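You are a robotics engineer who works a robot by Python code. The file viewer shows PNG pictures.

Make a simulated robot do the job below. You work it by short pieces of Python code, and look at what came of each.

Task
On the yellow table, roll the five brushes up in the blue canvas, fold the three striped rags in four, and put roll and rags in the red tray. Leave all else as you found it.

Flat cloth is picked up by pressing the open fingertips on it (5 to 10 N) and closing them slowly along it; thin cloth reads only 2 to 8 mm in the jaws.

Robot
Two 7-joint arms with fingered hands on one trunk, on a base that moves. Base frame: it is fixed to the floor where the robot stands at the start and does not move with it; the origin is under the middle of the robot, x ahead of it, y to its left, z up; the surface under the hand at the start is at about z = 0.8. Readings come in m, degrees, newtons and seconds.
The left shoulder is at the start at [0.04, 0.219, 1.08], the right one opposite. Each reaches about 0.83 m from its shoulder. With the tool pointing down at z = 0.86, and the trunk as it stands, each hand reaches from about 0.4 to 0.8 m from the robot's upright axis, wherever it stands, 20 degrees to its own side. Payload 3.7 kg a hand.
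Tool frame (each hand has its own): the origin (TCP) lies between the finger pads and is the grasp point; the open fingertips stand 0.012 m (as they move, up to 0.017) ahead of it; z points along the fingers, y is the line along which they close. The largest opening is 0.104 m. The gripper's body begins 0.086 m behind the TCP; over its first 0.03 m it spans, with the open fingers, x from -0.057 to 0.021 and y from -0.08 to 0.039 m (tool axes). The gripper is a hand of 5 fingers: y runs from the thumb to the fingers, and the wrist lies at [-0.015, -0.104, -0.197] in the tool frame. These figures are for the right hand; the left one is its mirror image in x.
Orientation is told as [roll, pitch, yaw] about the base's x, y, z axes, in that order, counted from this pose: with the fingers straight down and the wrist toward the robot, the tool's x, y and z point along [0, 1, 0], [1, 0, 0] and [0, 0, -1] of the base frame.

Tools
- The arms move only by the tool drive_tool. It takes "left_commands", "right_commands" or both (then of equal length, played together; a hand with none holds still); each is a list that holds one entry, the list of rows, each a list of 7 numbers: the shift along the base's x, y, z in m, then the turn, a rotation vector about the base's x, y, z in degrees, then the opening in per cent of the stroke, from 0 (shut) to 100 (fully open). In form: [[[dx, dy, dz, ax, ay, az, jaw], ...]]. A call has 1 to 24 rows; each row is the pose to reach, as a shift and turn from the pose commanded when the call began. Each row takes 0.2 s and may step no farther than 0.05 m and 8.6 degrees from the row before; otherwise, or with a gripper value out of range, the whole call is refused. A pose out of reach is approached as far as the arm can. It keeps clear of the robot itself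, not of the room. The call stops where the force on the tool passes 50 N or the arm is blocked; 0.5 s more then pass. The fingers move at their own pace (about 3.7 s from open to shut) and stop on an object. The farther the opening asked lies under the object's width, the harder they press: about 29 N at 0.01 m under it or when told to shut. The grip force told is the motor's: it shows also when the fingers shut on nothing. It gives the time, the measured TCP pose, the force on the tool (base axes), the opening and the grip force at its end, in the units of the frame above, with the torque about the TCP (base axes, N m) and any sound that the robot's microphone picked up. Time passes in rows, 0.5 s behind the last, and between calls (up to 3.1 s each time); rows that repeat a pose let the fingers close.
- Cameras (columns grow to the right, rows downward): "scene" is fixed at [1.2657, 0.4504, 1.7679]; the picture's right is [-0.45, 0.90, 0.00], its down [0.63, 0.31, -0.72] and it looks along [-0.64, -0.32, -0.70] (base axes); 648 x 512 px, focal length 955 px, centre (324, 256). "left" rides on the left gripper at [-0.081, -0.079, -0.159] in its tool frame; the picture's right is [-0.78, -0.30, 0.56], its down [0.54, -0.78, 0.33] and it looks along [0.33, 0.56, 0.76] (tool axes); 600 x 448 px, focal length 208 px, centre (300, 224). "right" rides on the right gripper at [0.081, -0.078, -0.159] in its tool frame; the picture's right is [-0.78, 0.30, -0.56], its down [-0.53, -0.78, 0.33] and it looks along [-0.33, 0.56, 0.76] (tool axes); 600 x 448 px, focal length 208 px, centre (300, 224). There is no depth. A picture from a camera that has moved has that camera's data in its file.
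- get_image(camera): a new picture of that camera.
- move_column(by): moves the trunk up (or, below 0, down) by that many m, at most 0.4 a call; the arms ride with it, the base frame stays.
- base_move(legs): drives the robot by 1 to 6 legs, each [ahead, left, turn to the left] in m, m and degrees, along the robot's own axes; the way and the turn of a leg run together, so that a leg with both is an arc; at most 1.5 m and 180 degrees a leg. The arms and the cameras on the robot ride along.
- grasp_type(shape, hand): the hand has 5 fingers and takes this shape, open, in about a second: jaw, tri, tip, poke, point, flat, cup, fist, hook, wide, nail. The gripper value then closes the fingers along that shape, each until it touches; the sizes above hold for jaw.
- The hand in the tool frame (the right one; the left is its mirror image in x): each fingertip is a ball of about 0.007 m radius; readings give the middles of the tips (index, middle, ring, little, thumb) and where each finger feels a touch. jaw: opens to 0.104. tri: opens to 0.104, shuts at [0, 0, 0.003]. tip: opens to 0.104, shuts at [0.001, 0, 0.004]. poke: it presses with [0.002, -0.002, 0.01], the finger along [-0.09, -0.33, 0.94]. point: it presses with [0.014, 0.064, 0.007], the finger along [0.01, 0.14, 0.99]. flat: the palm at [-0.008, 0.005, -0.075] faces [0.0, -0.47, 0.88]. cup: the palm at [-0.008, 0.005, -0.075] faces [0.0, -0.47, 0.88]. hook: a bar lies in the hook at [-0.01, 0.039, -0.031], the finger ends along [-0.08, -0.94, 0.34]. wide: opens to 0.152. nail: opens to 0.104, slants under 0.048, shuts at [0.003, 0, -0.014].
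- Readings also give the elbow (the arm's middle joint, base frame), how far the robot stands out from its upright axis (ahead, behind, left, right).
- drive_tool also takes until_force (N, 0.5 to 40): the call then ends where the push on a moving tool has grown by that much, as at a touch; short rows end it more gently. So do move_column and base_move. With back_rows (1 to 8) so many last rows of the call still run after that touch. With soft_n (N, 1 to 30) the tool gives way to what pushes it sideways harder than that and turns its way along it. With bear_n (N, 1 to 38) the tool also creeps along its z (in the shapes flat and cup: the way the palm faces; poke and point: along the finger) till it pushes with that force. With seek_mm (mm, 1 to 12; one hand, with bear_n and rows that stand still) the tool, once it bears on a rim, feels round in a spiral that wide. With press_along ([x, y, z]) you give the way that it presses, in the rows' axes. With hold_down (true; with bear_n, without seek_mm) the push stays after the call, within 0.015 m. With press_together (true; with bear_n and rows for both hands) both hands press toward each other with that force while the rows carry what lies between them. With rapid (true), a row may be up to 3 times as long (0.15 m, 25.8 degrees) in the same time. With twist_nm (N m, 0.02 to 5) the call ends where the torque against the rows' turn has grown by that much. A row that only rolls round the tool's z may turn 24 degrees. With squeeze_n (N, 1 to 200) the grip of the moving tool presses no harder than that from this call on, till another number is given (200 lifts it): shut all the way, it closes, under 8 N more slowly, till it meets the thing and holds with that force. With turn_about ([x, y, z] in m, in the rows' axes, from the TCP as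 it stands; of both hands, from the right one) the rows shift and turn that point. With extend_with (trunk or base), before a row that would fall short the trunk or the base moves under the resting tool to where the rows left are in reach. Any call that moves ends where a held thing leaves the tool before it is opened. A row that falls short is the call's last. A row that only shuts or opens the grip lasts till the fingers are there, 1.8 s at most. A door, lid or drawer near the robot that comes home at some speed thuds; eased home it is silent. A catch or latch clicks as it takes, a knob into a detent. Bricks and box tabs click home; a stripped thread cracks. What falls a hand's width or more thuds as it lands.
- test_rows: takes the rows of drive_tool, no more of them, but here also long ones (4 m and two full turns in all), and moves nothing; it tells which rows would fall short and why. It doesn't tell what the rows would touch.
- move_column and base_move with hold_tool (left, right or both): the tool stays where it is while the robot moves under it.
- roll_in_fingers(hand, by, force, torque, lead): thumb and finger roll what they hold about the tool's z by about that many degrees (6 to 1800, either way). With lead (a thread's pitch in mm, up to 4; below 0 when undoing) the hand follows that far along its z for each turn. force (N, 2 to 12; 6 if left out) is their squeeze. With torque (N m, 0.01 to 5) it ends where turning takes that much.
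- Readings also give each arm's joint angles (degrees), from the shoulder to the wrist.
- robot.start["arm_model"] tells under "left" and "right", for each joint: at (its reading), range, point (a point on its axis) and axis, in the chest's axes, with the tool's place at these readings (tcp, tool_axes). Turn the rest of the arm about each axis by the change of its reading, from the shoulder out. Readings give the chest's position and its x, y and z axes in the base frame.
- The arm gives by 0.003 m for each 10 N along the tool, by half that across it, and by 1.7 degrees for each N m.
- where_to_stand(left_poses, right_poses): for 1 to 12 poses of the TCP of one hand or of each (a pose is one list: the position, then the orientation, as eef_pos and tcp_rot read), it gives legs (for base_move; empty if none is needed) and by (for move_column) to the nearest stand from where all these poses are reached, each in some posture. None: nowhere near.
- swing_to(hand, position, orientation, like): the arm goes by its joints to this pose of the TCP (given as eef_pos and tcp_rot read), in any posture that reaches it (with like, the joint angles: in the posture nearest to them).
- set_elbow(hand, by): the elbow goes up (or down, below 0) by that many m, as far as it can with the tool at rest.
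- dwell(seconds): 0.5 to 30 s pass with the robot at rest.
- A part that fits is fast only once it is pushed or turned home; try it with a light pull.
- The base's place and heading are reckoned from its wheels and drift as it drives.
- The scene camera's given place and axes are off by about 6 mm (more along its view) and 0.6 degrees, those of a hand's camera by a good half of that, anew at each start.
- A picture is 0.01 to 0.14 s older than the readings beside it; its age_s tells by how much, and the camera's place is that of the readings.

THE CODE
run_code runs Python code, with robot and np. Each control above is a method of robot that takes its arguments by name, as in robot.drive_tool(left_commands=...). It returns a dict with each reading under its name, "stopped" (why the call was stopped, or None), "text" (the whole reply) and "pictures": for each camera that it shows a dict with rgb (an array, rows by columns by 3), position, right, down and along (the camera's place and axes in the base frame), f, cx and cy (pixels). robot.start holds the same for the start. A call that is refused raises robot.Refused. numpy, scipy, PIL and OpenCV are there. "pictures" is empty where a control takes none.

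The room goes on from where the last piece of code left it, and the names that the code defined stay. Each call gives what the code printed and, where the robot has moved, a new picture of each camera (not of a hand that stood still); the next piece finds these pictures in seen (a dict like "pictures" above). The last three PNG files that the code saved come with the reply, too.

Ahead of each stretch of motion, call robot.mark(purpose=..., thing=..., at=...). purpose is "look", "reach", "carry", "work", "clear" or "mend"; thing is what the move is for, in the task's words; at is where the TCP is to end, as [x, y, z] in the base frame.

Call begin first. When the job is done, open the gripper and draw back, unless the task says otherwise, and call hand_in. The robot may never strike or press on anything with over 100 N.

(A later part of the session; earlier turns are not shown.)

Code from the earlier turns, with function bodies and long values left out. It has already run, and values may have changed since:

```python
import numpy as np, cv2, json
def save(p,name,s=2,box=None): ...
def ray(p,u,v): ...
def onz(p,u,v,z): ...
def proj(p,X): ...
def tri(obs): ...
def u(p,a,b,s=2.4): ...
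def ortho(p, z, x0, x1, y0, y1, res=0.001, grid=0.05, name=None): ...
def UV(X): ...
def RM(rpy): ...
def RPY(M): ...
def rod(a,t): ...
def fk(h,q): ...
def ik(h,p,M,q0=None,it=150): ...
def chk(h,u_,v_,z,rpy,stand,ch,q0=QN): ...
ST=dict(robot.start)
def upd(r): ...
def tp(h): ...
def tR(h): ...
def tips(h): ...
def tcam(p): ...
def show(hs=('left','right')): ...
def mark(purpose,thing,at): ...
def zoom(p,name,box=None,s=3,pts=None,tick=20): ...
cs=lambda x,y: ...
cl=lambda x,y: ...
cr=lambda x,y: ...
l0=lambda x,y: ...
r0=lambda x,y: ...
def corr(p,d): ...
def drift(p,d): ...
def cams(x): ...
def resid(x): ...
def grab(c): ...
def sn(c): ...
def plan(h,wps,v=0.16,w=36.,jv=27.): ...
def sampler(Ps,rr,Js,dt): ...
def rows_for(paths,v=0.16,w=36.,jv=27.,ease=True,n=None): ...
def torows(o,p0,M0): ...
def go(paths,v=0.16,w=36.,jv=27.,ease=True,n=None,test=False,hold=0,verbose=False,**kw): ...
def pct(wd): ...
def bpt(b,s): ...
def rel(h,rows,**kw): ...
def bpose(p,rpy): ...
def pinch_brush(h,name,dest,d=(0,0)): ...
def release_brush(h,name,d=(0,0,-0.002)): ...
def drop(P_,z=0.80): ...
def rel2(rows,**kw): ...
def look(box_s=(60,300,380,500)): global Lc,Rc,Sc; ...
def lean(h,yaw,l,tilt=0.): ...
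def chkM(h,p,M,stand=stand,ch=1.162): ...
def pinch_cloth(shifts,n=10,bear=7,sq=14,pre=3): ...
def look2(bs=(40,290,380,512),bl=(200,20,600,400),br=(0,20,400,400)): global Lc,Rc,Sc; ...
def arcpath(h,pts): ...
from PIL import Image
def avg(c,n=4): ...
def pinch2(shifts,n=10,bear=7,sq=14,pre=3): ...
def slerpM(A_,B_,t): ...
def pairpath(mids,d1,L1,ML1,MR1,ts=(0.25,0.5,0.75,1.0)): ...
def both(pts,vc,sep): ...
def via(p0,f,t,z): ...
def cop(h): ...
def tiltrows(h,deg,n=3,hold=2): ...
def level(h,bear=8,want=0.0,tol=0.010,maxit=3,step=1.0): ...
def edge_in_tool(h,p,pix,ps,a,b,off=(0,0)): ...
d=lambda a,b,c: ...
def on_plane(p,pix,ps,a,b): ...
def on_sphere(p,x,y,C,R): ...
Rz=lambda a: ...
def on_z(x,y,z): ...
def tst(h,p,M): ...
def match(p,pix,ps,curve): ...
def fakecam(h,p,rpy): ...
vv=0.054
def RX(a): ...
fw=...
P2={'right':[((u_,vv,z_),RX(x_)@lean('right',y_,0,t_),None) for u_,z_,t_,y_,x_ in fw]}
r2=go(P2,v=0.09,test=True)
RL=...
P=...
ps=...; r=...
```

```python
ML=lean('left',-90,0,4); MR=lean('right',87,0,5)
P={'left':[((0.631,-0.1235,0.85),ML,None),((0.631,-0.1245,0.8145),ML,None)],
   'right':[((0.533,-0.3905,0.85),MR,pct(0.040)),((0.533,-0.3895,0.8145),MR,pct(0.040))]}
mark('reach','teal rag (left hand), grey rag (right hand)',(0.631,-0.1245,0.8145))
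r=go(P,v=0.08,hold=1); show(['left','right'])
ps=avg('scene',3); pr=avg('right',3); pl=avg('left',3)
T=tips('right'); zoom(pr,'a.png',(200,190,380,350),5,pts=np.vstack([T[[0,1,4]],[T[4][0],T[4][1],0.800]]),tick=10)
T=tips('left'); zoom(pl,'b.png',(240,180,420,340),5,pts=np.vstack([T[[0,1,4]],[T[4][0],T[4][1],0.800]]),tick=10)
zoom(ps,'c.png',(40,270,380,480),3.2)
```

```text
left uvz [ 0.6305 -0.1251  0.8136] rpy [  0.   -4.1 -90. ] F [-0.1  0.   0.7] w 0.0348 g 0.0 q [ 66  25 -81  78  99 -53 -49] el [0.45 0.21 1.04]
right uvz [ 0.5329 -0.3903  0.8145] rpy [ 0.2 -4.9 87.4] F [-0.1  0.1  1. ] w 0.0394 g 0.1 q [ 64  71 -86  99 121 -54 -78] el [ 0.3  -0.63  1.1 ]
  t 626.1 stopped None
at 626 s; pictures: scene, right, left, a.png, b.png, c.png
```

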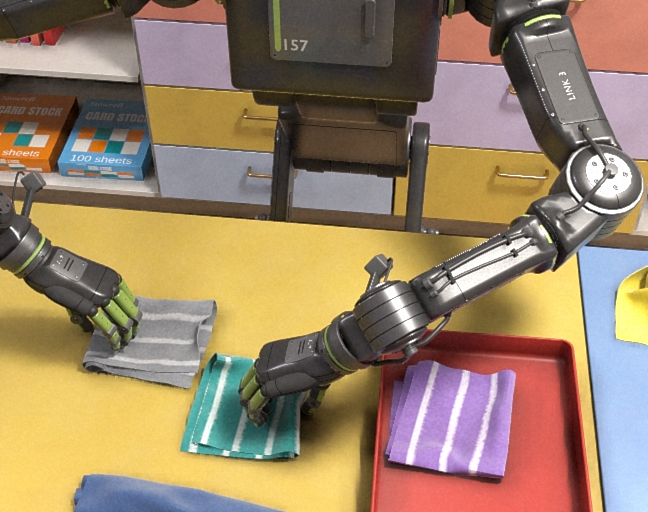

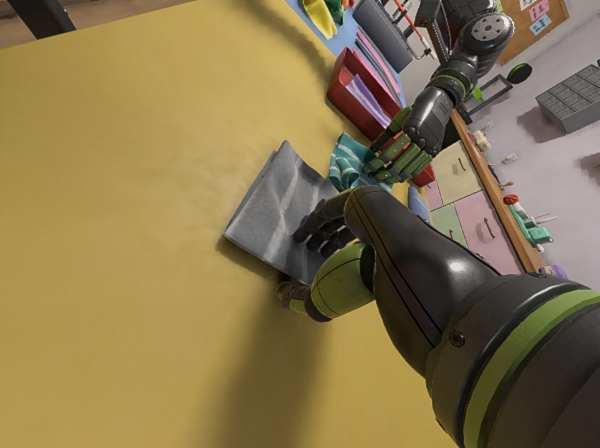

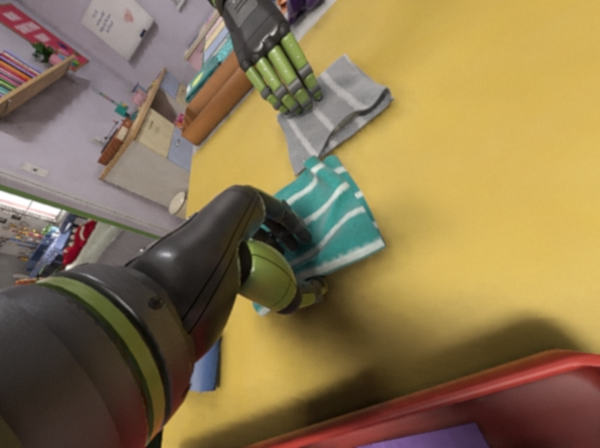

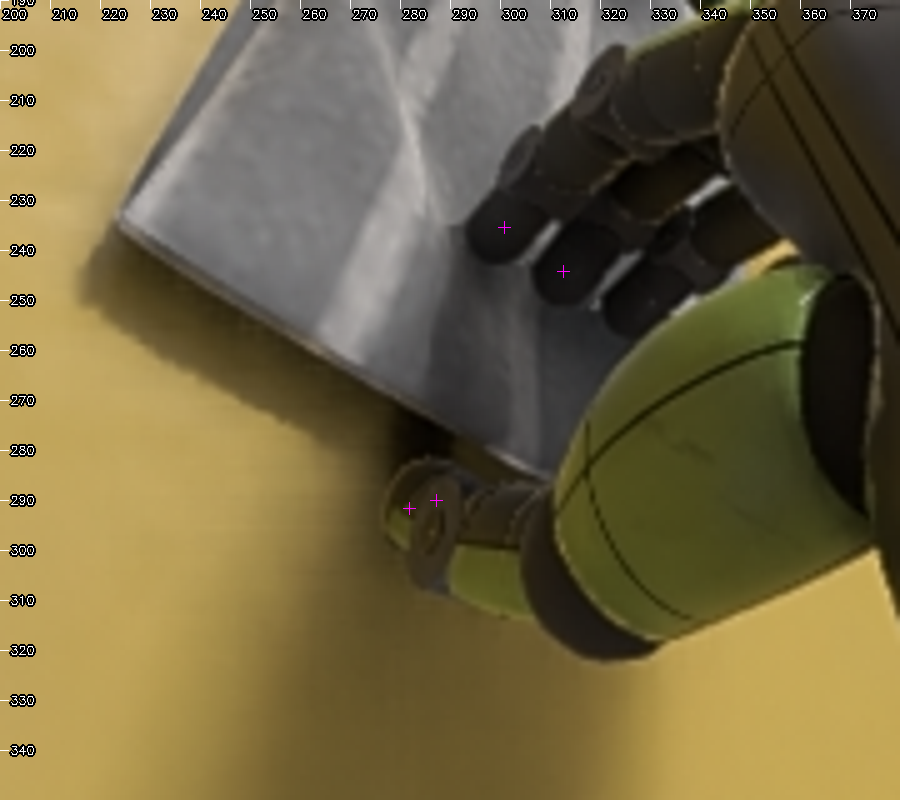

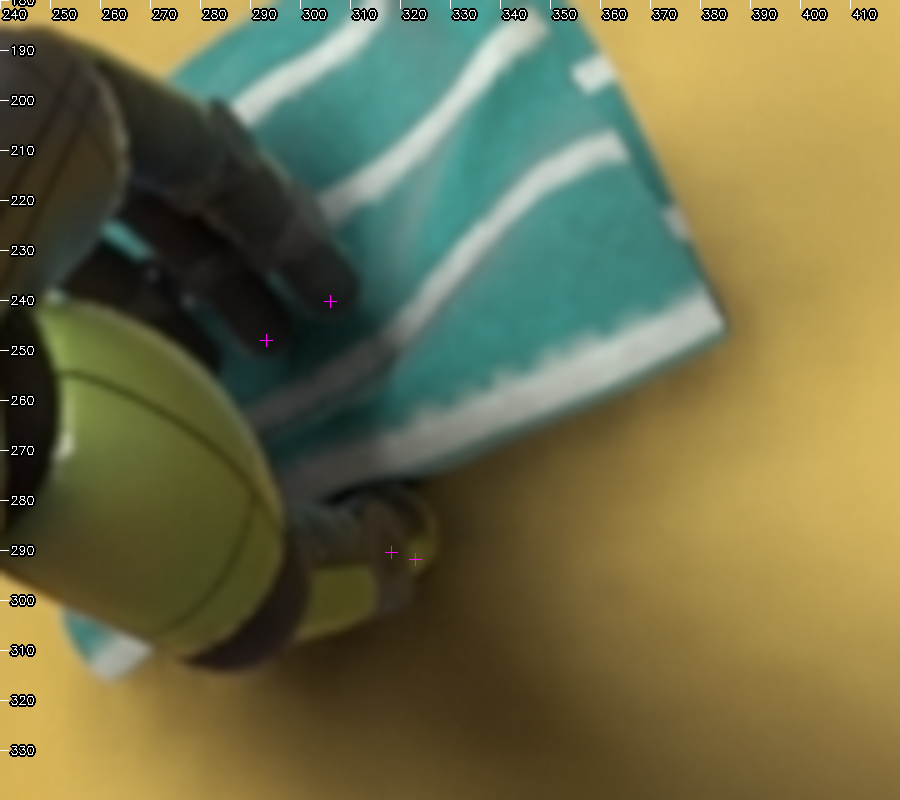

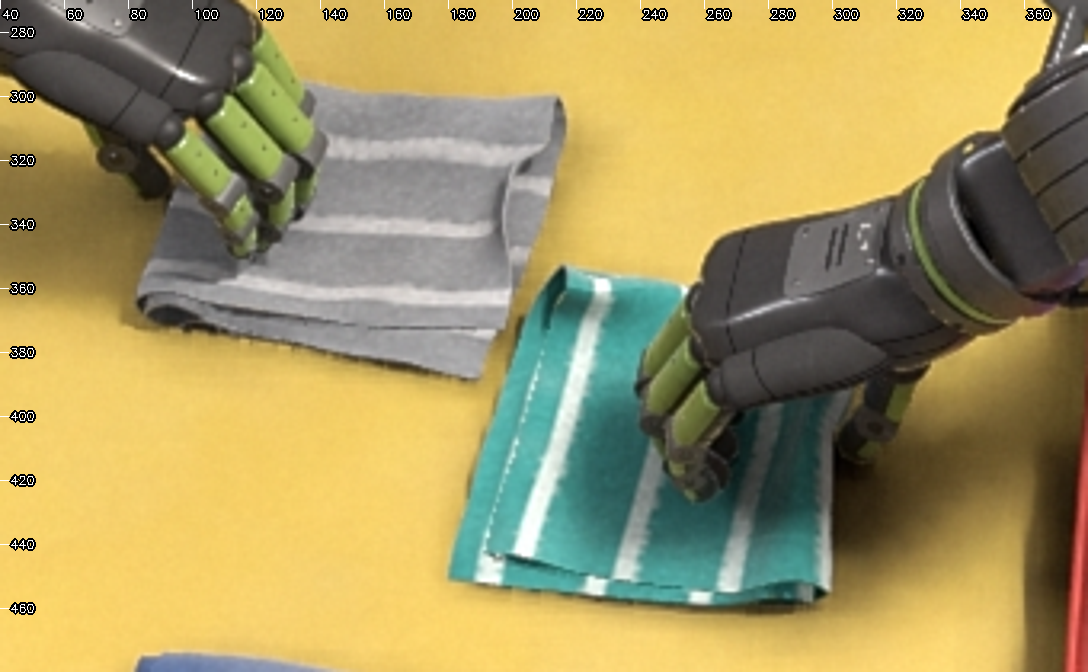

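```python
r=pinch2({'left':(0,-0.0115),'right':(0.0007,0.0135)},n=10,bear=6,sq=14,pre=2)
if ST['left_width']>0.008:
    p=tp('left')
    P={'left':[((p[0],p[1]-0.001,0.826),ML,None),((p[0],p[1]-0.012,0.86),ML,None),((p[0]+0.008,p[1]-0.03,0.925),ML,None),((0.69,-0.155,0.972),lean('left',-90,3,4),None),((0.756,-0.095,0.972),lean('left',-90,5,4),None)],
       'right':[(tp('right')+d(0,0,0.0012*k),None,None) for k in range(1,6)]}
    r=go(P,v=0.11,test=True)
    if 'every row' in r['text']:
        mark('carry','teal rag',(0.756,0.11,0.835))
        r=go(P,v=0.11,hold=1); show(['left','right'])
ps=avg('scene',3); pr=avg('right',3); pl=avg('left',3)
zoom(ps,'a.png',(200,330,440,512),4)
zoom(pl,'b.png',(220,180,480,400),3.8)
zoom(pr,'c.png',(290,40,470,220),5)
```

```text
left uvz [ 0.631  -0.1367  0.8097] rpy [  0.1  -4.3 -89.9] F [-0.1  1.9  6.5] w 0.0143 g 14.0 q [ 66  23 -81  76  99 -53 -49] el [0.45 0.2  1.04]
right uvz [ 0.5338 -0.3754  0.8118] rpy [ 0.1 -5.  87.3] F [-0.4 -2.2  7.7] w 0.01 g 14.2 q [ 64  69 -86 100 120 -52 -76] el [ 0.3  -0.63  1.1 ]
  t 629.2 stopped None
left [[-0.0055, 0.011, 0.0025], [0.0117, 0.0116, 0.0021], [0.0005, -0.0049, 0.0003]]
right [[0.006, 0.0089, 0.0033], [-0.0105, 0.0109, 0.0026], [0.0002, -0.0062, 0.0008]]
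14 rows: every row is in reach
left fingertips at the last pose, as now bent (base frame): [[0.743, 0.147, 0.966], [0.759, 0.152, 0.969], [0.774, 0.16, 0.972], [0.787, 0.163, 0.986], [0.743, 0.165, 0.969]]
right fingertips at the last pose, as now bent (base frame): [[0.619, -0.17, 0.813], [0.635, -0.164, 0.813], [0.651, -0.163, 0.815], [0.665, -0.158, 0.827], [0.629, -0.184, 0.813]]
left uvz [ 0.7556 -0.0955  0.9695] rpy [  4.7  -3.8 -90.8] F [-0.2 -0.   0.5] w 0.0059 g 14.0 q [ 83  13 -70  45 106 -75 -65] el [0.49 0.15 1.13]
right uvz [ 0.5335 -0.3762  0.8147] rpy [ 0.2 -4.8 87.4] F [ 0.2 -0.4  1.6] w 0.0046 g 13.6 q [ 64  70 -86 101 119 -52 -75] el [ 0.3  -0.63  1.1 ]
  t 632.4 stopped None
at 634 s; pictures: scene, right, left, a.png, b.png, c.png
```

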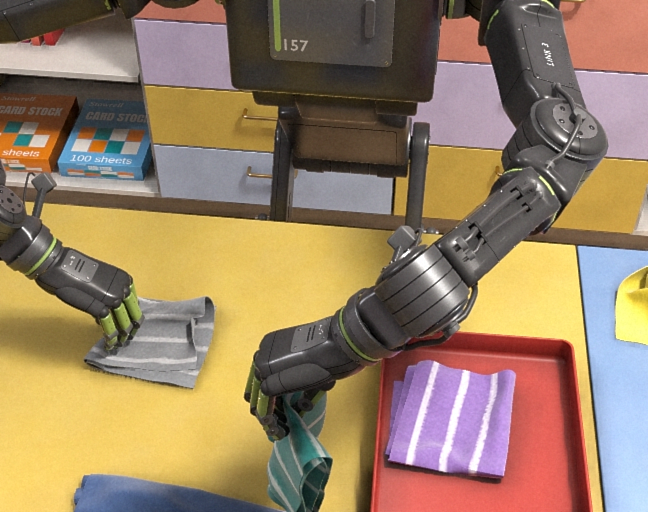

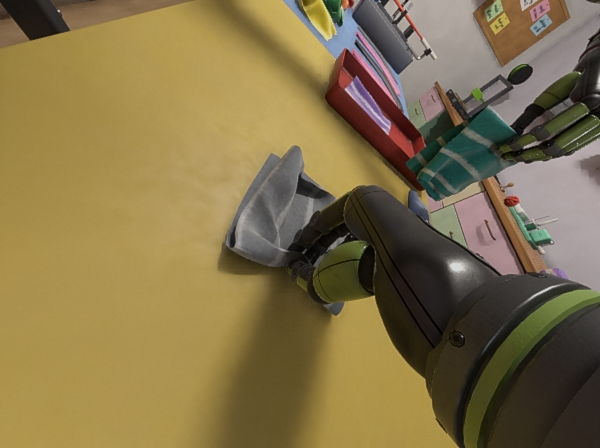

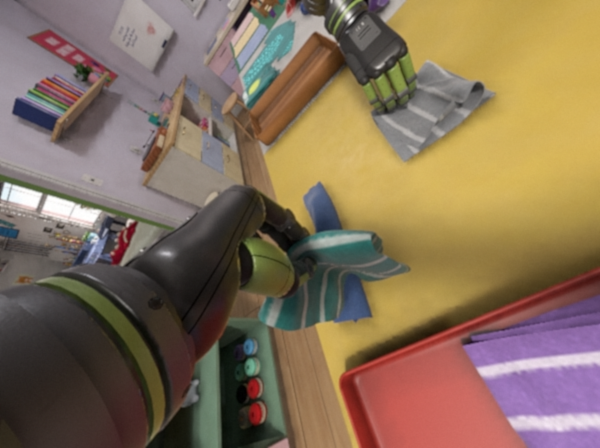

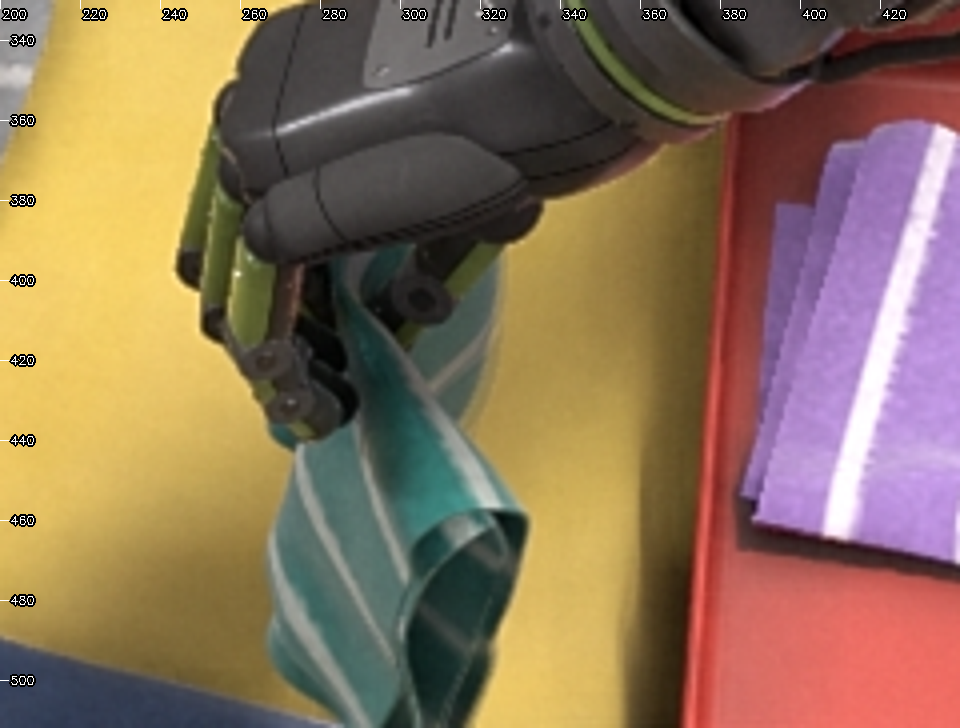

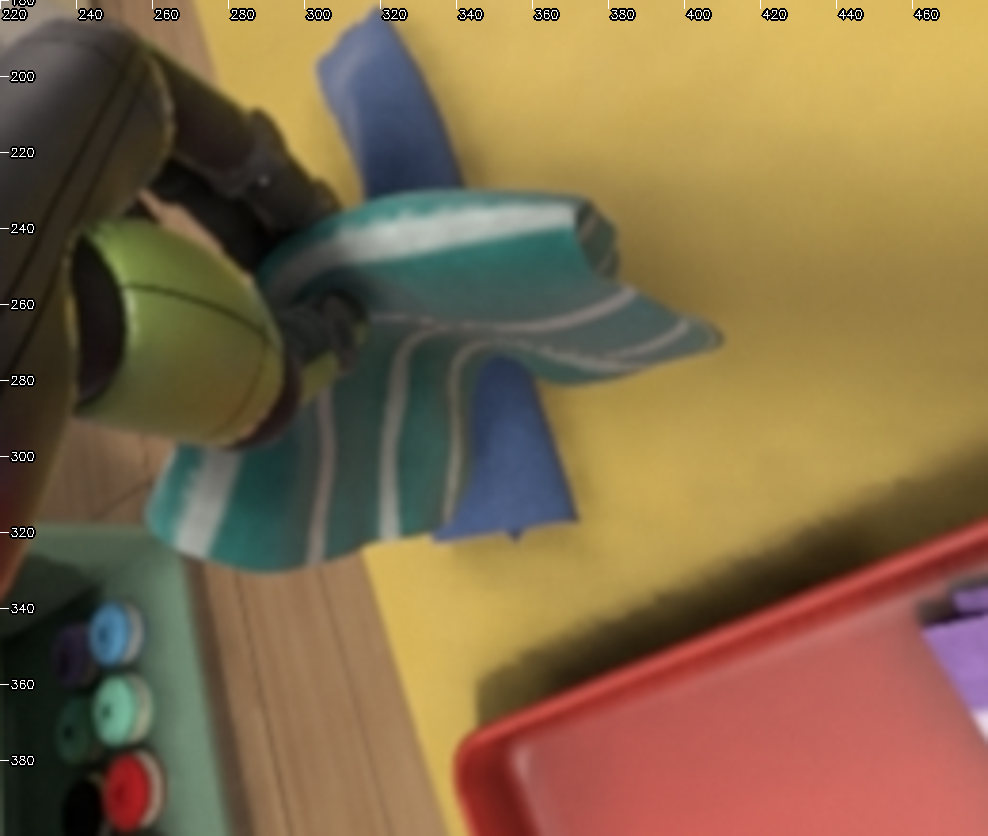

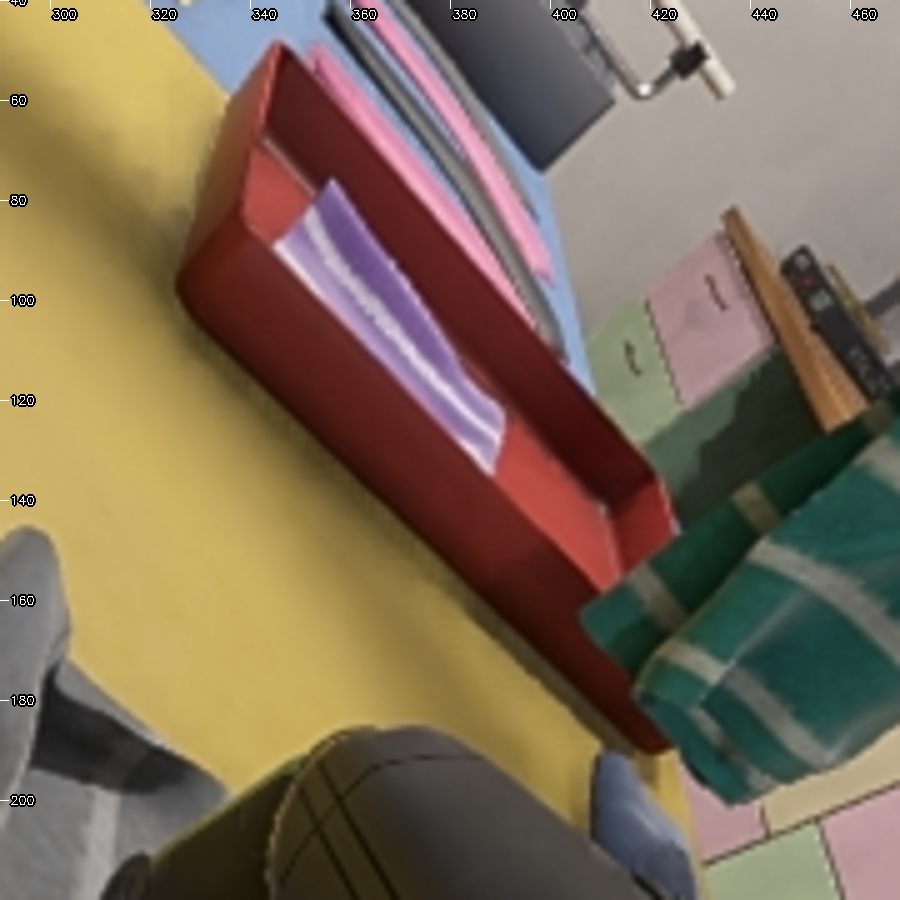

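```python
vt=0.066
P={'left':[((0.70,-0.03,0.99),lean('left',-55,2,0),None),((0.63,0.045,0.985),lean('left',-15,0,-9),None),((0.60,vt,0.972),lean('left',1,0,-13),None)]}
ft=[(0.65,0.948,-14),(0.705,0.934,-15),(0.75,0.908,-16),(0.78,0.875,-17),(0.795,0.848,-18)]
P3={'left':[((u_,vt,z_),lean('left',1,0,t_),None) for u_,z_,t_ in ft]}
r=go({'left':P['left']+P3['left']},test=True)
r=go(P,test=True)
if 'every row' in r['text']:
    mark('carry','teal rag',(0.795,vt,0.848))
    r=go(P,v=0.14,w=36,hold=2); show(['left','right'])
ps=avg('scene',3); pr=avg('right',3); pl=avg('left',3)
zoom(ps,'a.png',(360,230,580,450),4.5)
zoom(pl,'b.png',(220,150,480,370),3.8)
zoom(pr,'c.png',(290,0,470,180),5)
```

```text
22 rows: every row is in reach
left fingertips at the last pose, as now bent (base frame): [[0.739, 0.323, 0.841], [0.733, 0.339, 0.841], [0.723, 0.353, 0.846], [0.723, 0.369, 0.857], [0.725, 0.323, 0.848]]
15 rows: every row is in reach
left fingertips at the last pose, as now bent (base frame): [[0.556, 0.259, 0.965], [0.55, 0.275, 0.965], [0.539, 0.289, 0.971], [0.538, 0.304, 0.982], [0.541, 0.258, 0.972]]
left uvz [0.5998 0.0668 0.9716] rpy [ 0.5 13.   1.3] F [-0.2  0.1  0.1] w 0.0059 g 13.9 q [ 93  51 -88 115  72 -83  65] el [0.39 0.33 1.17]
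right uvz [ 0.5338 -0.3752  0.8152] rpy [ 0.2 -4.8 87.4] F [ 0.  -0.2  1.4] w 0.0046 g 14.4 q [ 64  69 -86 100 120 -53 -75] el [ 0.3  -0.63  1.1 ]
  t 637.7 stopped None
at 638 s; pictures: scene, left, a.png, b.png, c.png
```

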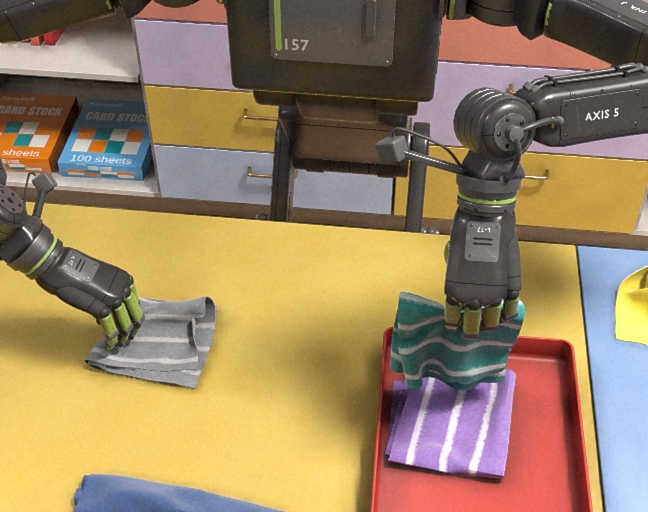

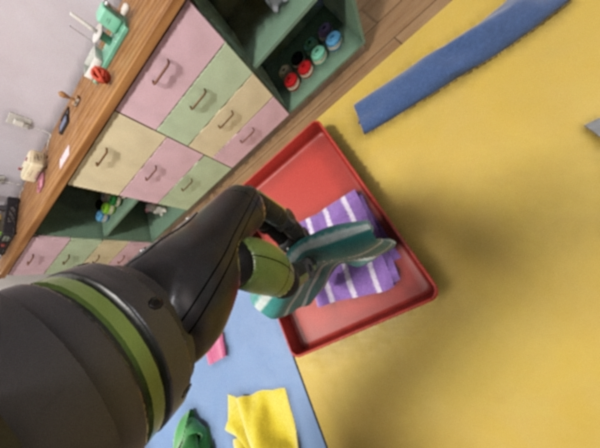

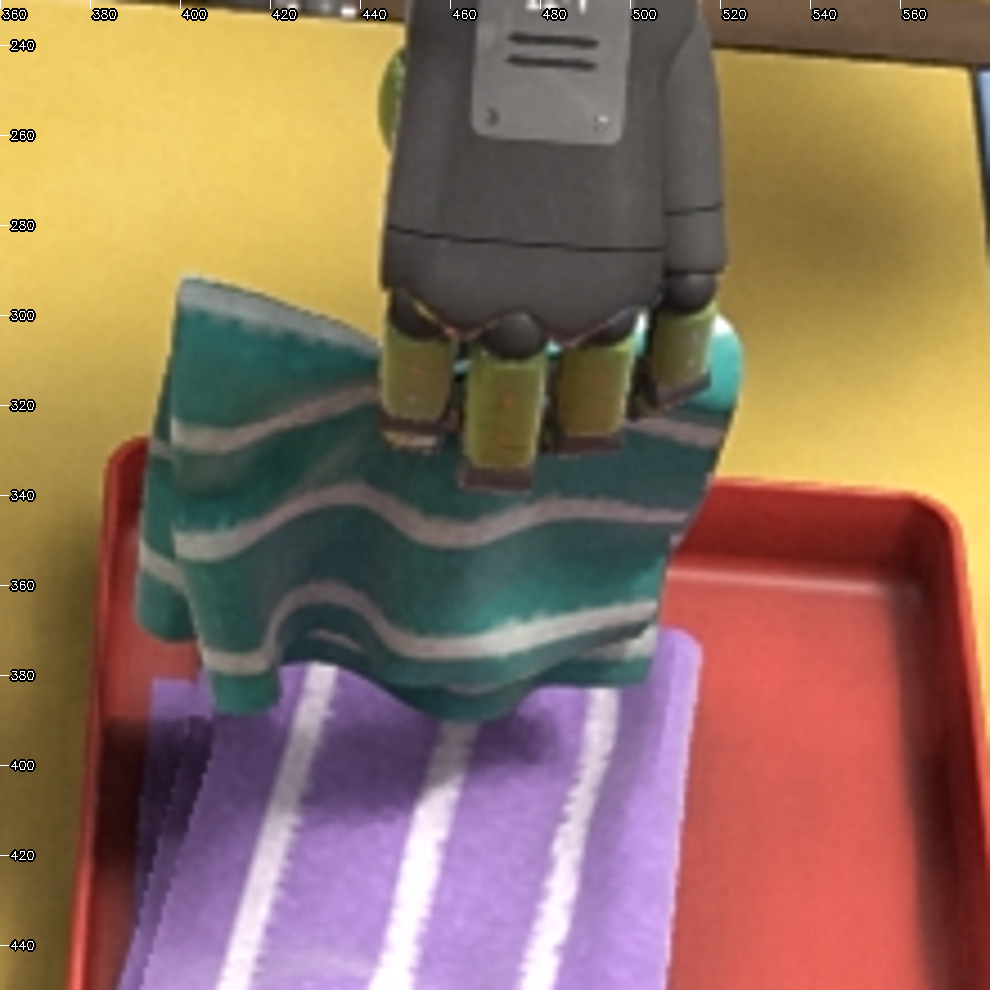

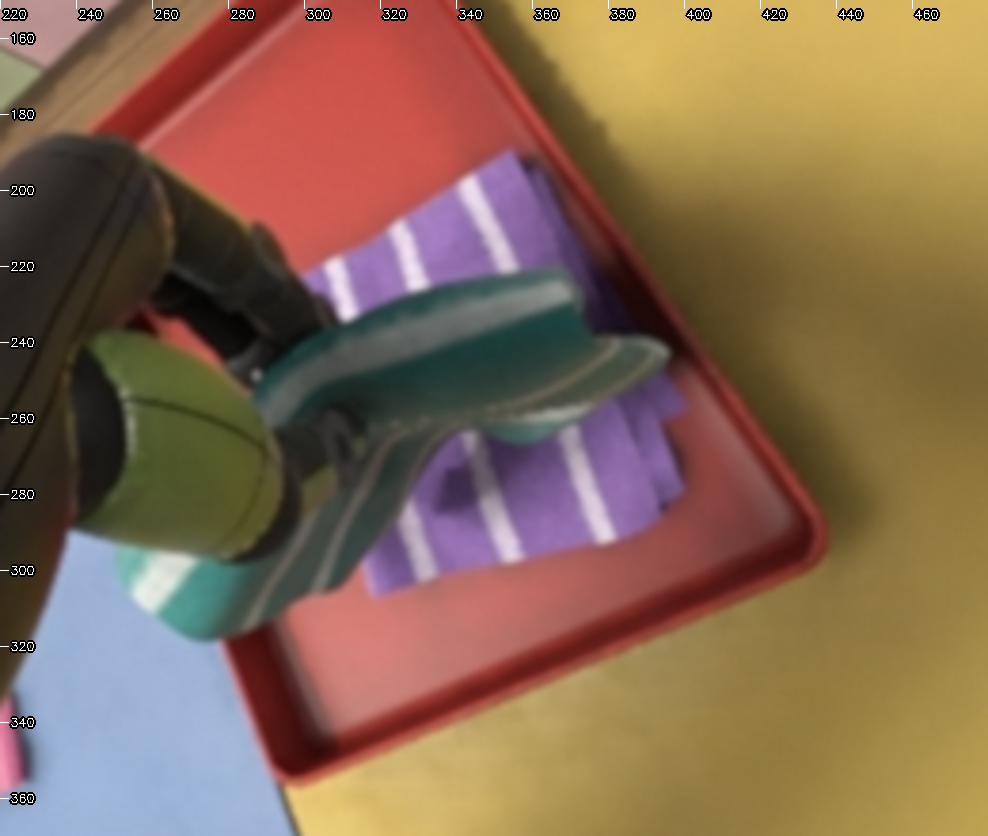

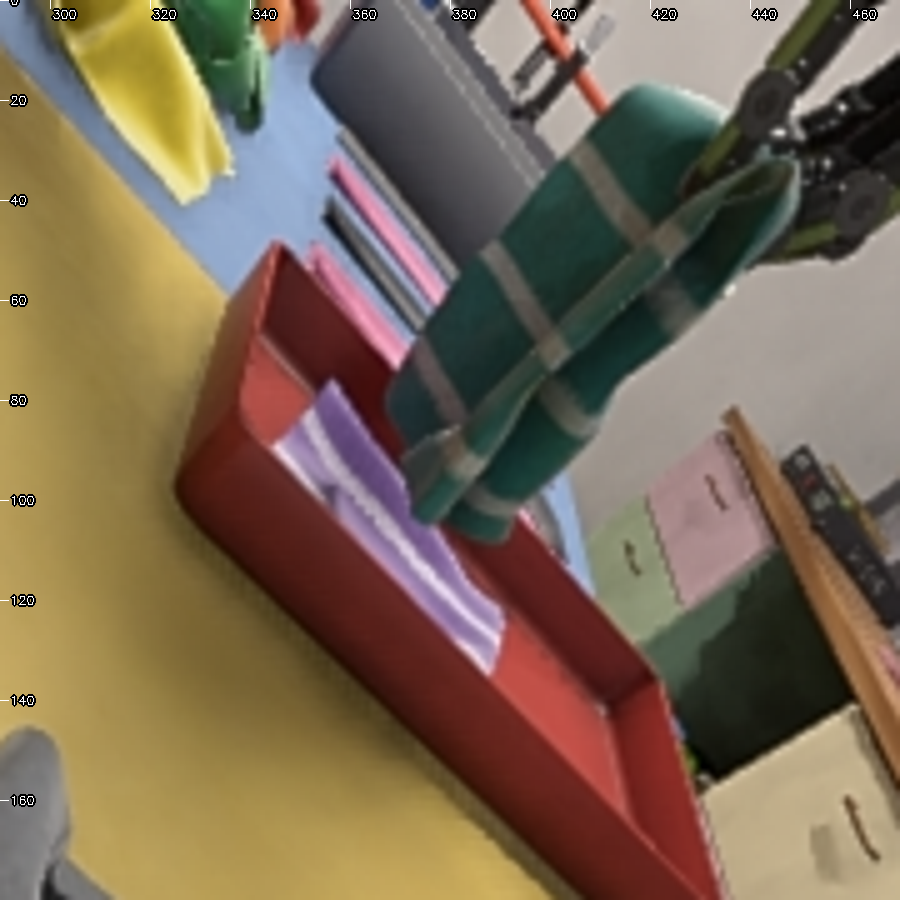

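```python
print('front tube',tri([(ps,413,388),(pr,388,107)]))
print('back tube',tri([(ps,395,371),(pr,375,104),(pl,394,243)]))
print('spine corner',tri([(ps,400,293),(pr,448,34),(pl,370,226)]))
print('left bottom',tri([(ps,503,381),(pl,302,308)]))
vt=0.072
ft=[(0.645,0.950,-14),(0.700,0.934,-15),(0.748,0.908,-16),(0.780,0.875,-17),(0.797,0.848,-18)]
P3={'left':[((u_,vt,z_),lean('left',1,0,t_),None) for u_,z_,t_ in ft]}
r=go(P3,v=0.09,test=True)
```

```text
front tube (array([0.6244, 0.0226, 0.8579]), array([0.0002, 0.0002]))
back tube (array([ 0.5927, -0.0026,  0.8496]), array([0.0023, 0.0012, 0.0023]))
spine corner (array([ 0.5944, -0.0016,  0.9852]), array([0.0017, 0.0028, 0.0033]))
left bottom (array([0.5766, 0.1459, 0.8466]), array([0.0181, 0.0181]))
15 rows: every row is in reach
left fingertips at the last pose, as now bent (base frame): [[0.74, 0.328, 0.841], [0.733, 0.344, 0.841], [0.724, 0.359, 0.847], [0.724, 0.375, 0.857], [0.725, 0.329, 0.848]]
at 638 s; pictures: scene
```

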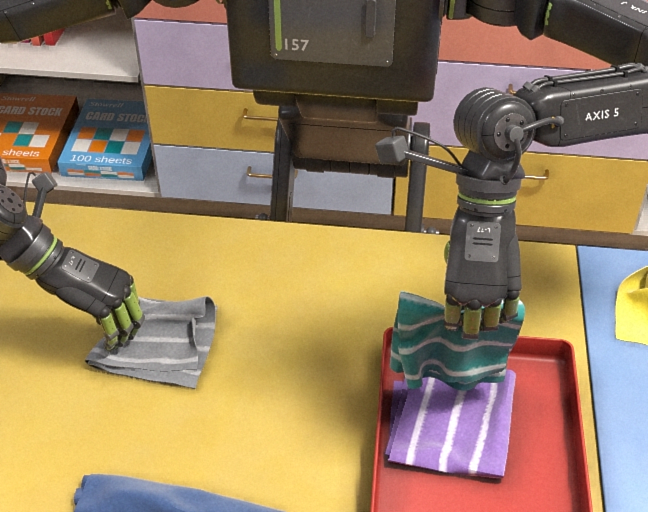

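```python
ft=[(0.622,0.943,-13),(0.66,0.925,-14),(0.71,0.917,-15),(0.75,0.897,-16),(0.780,0.871,-17),(0.796,0.848,-18)]
P3={'left':[((u_,vt,z_),lean('left',1,0,t_),None) for u_,z_,t_ in ft]}
r=go(P3,v=0.085,hold=1); show(['left'])
ps=avg('scene',3); pr=avg('right',3); pl=avg('left',3)
zoom(ps,'a.png',(350,310,600,512),4)
zoom(pl,'b.png',(200,130,560,448),2.8)
zoom(pr,'c.png',(320,40,480,200),5.5)
```

```text
left uvz [0.7959 0.0713 0.8482] rpy [-0.2 17.6  0.8] F [-0.1  0.3  0.4] w 0.0059 g 14.3 q [ 81  20 -88  44  76 -65  27] el [0.48 0.19 1.11]
  t 642.2 stopped None
at 642 s; pictures: scene, left, a.png, b.png, c.png
```

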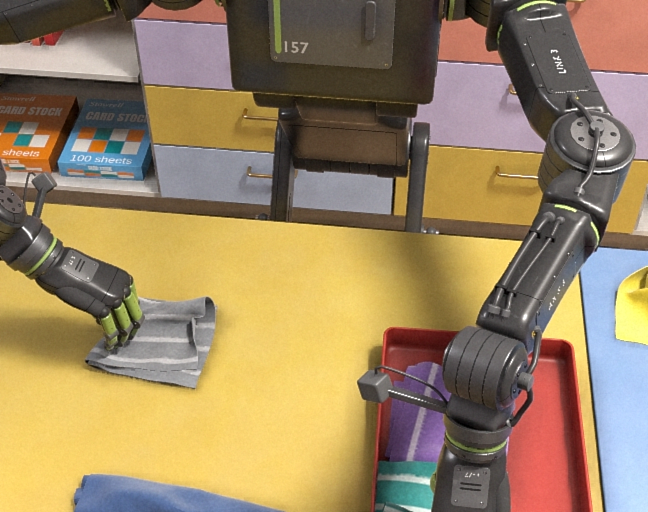

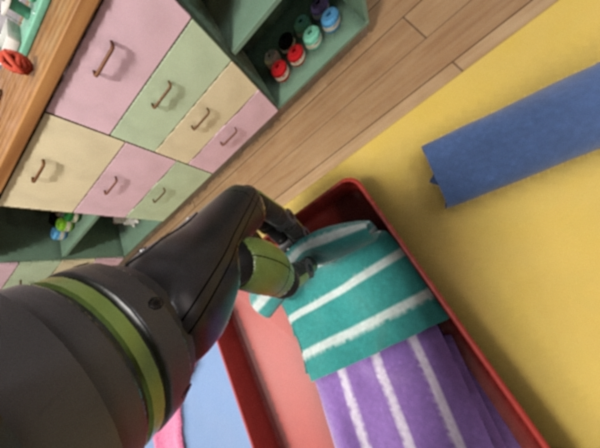

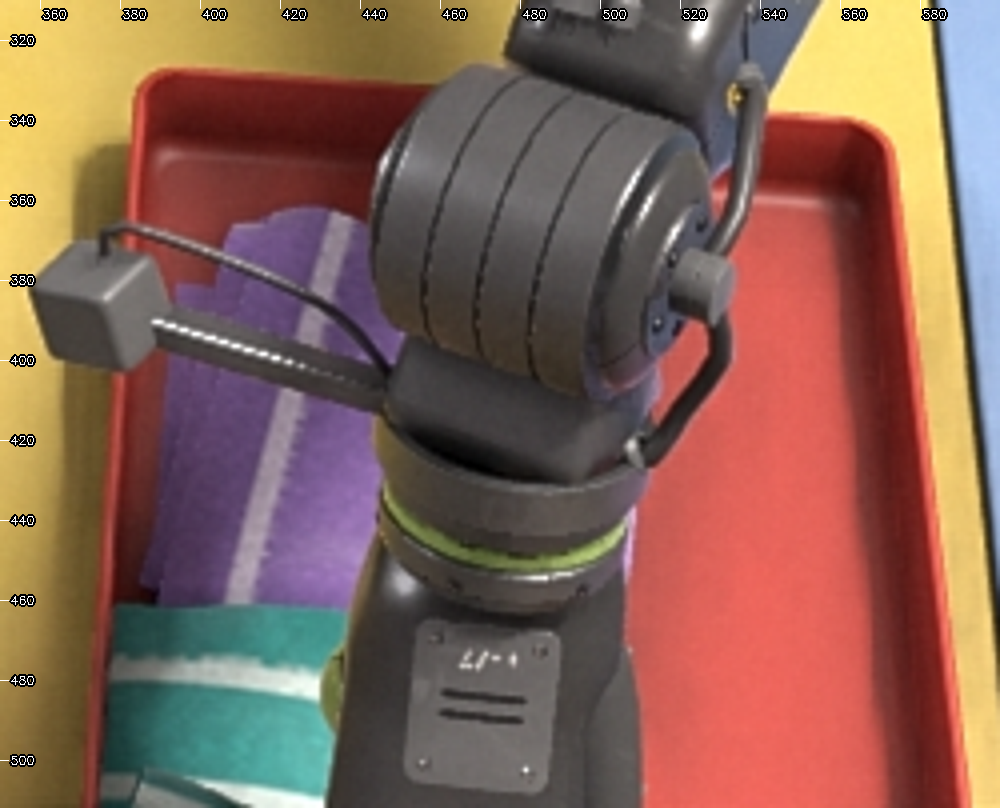

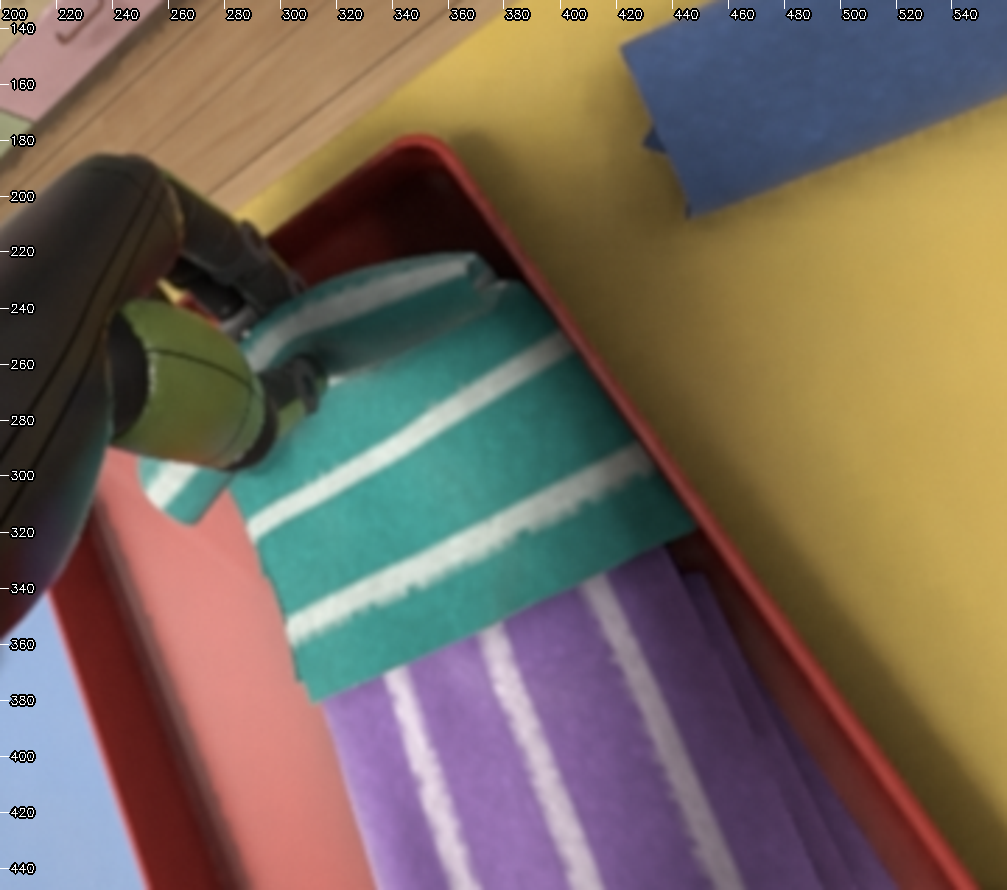

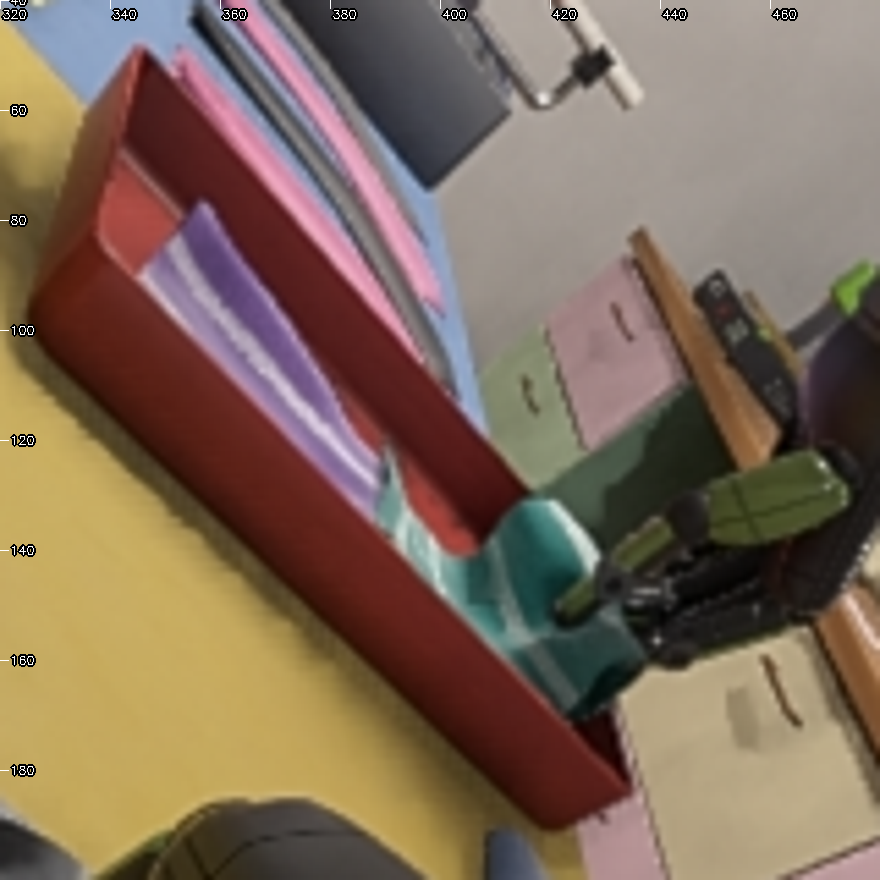

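```python
ortho(pl,0.815,0.70,0.90,-0.30,0.05,res=0.0004,grid=0.02,name='c.png')
RLt=[((0.806,0.076,0.848),lean('left',1,0,-9),pct(0.014)),((0.821,0.078,0.849),lean('left',1,0,6),pct(0.030)),((0.834,0.080,0.849),lean('left',1,0,17),pct(0.030)),((0.832,0.072,0.885),lean('left',0,0,16),pct(0.034)),((0.80,0.0,0.915),lean('left',-2,0,8),pct(0.05))]
toroll=[((0.787,-0.12,0.915),lean('left',-3,0,3),pct(0.06)),((0.787,-0.205,0.89),lean('left',-4,0,0),pct(0.06)),((0.787,-0.205,0.811),lean('left',-4,0,0),pct(0.06))]
r=go({'left':RLt+toroll},test=True)
r=go({'left':RLt},v=0.08,test=True)
if 'every row' in r['text']:
    mark('clear','teal rag',(0.80,0.0,0.915))
    r=go({'left':RLt},v=0.08); show(['left'])
    ps=avg('scene',3); pl=avg('left',3); pr=avg('right',3)
    zoom(ps,'a.png',(350,310,600,512),4)
    zoom(pl,'b.png',(160,60,600,448),2.4)
```

```text
21 rows: every row is in reach
left fingertips at the last pose, as now bent (base frame): [[0.823, 0.064, 0.807], [0.818, 0.08, 0.807], [0.808, 0.095, 0.811], [0.806, 0.11, 0.823], [0.807, 0.065, 0.81]]
16 rows: every row is in reach
left fingertips at the last pose, as now bent (base frame): [[0.768, 0.262, 0.912], [0.762, 0.278, 0.912], [0.752, 0.293, 0.916], [0.748, 0.307, 0.928], [0.752, 0.262, 0.913]]
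left uvz [ 7.999e-01 -6.000e-04  9.155e-01] rpy [ 0.  -7.7 -1.9] F [-0.1  0.1  0.6] w 0.0489 g 0.0 q [ 85  28 -93  78  48 -57  62] el [0.47 0.23 1.13]
  t 646.0 stopped None
at 646 s; pictures: scene, left, c.png, a.png, b.png
```

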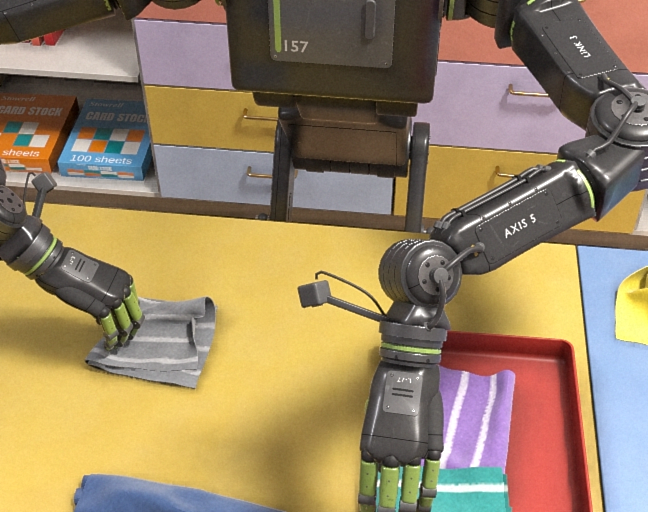

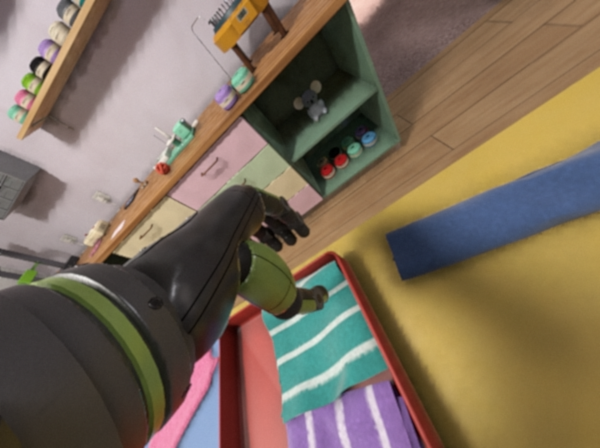

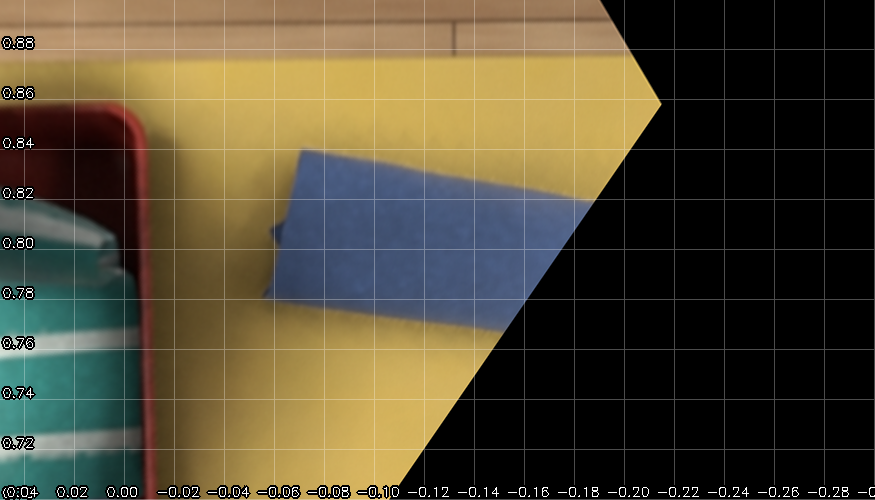

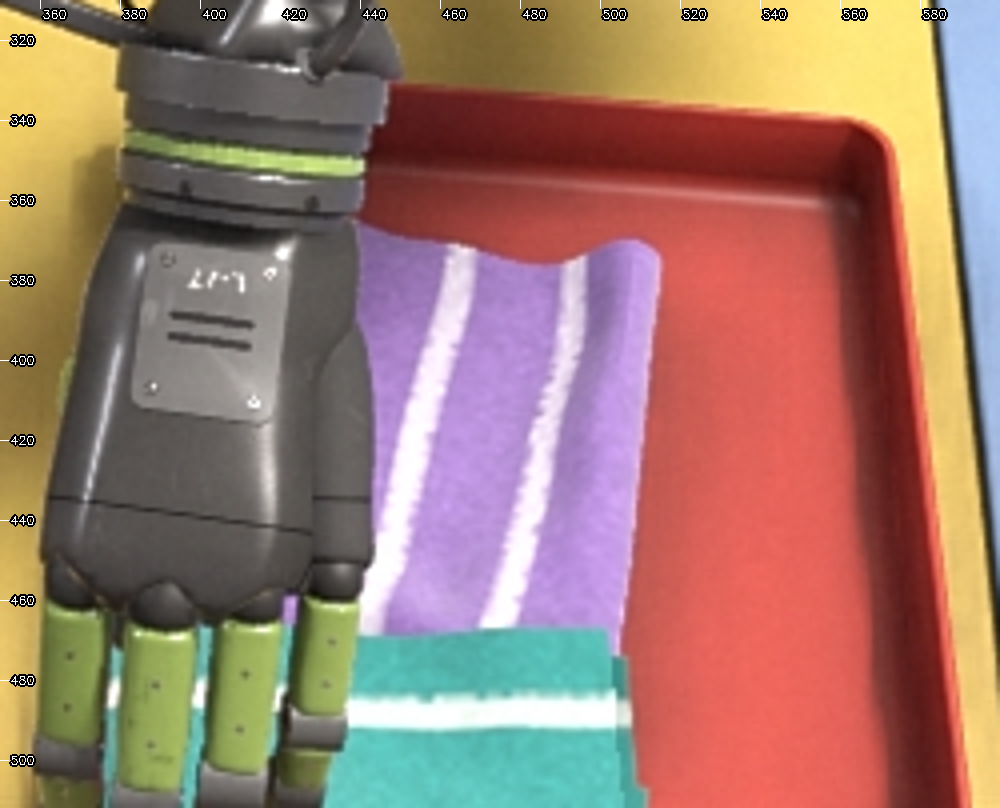

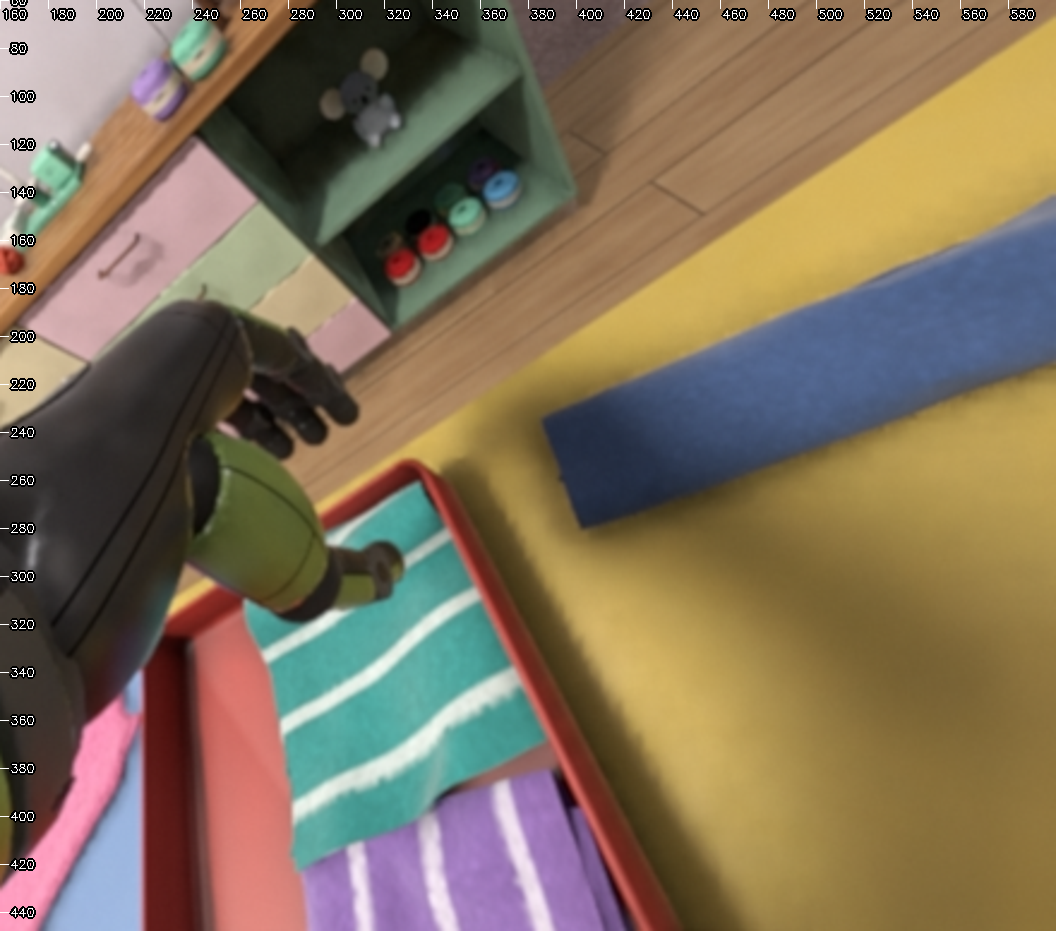

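```python
mark('reach','roll',(0.787,-0.205,0.811))
r=go({'left':[((0.79,-0.11,0.915),lean('left',-4,0,3),pct(0.06)),((0.787,-0.203,0.895),lean('left',-4,0,0),pct(0.066))]},v=0.15,hold=1); show(['left'])
pl_prev=pl
ps=avg('scene',3); pl=avg('left',3); pr=avg('right',3)
A=ortho(pl_prev,0.812,0.70,0.90,-0.40,0.02,res=0.0004,grid=0.02)
B=ortho(pl,0.812,0.70,0.90,-0.40,0.02,res=0.0004,grid=0.02)
Image.fromarray(np.vstack([A,B])).save('a.png')
ortho(ps,0.812,0.48,0.82,-0.42,0.26,res=0.0006,grid=0.02,name='b.png')
```

```text
left uvz [ 0.7874 -0.2024  0.8942] rpy [-0.1  0.  -4. ] F [-0.3  0.4  0.7] w 0.0648 g 0.0 q [ 83  -6 -92  47  55 -62  58] el [0.49 0.04 1.12]
  t 648.0 stopped None
at 648 s; pictures: scene, left, a.png, b.png
```

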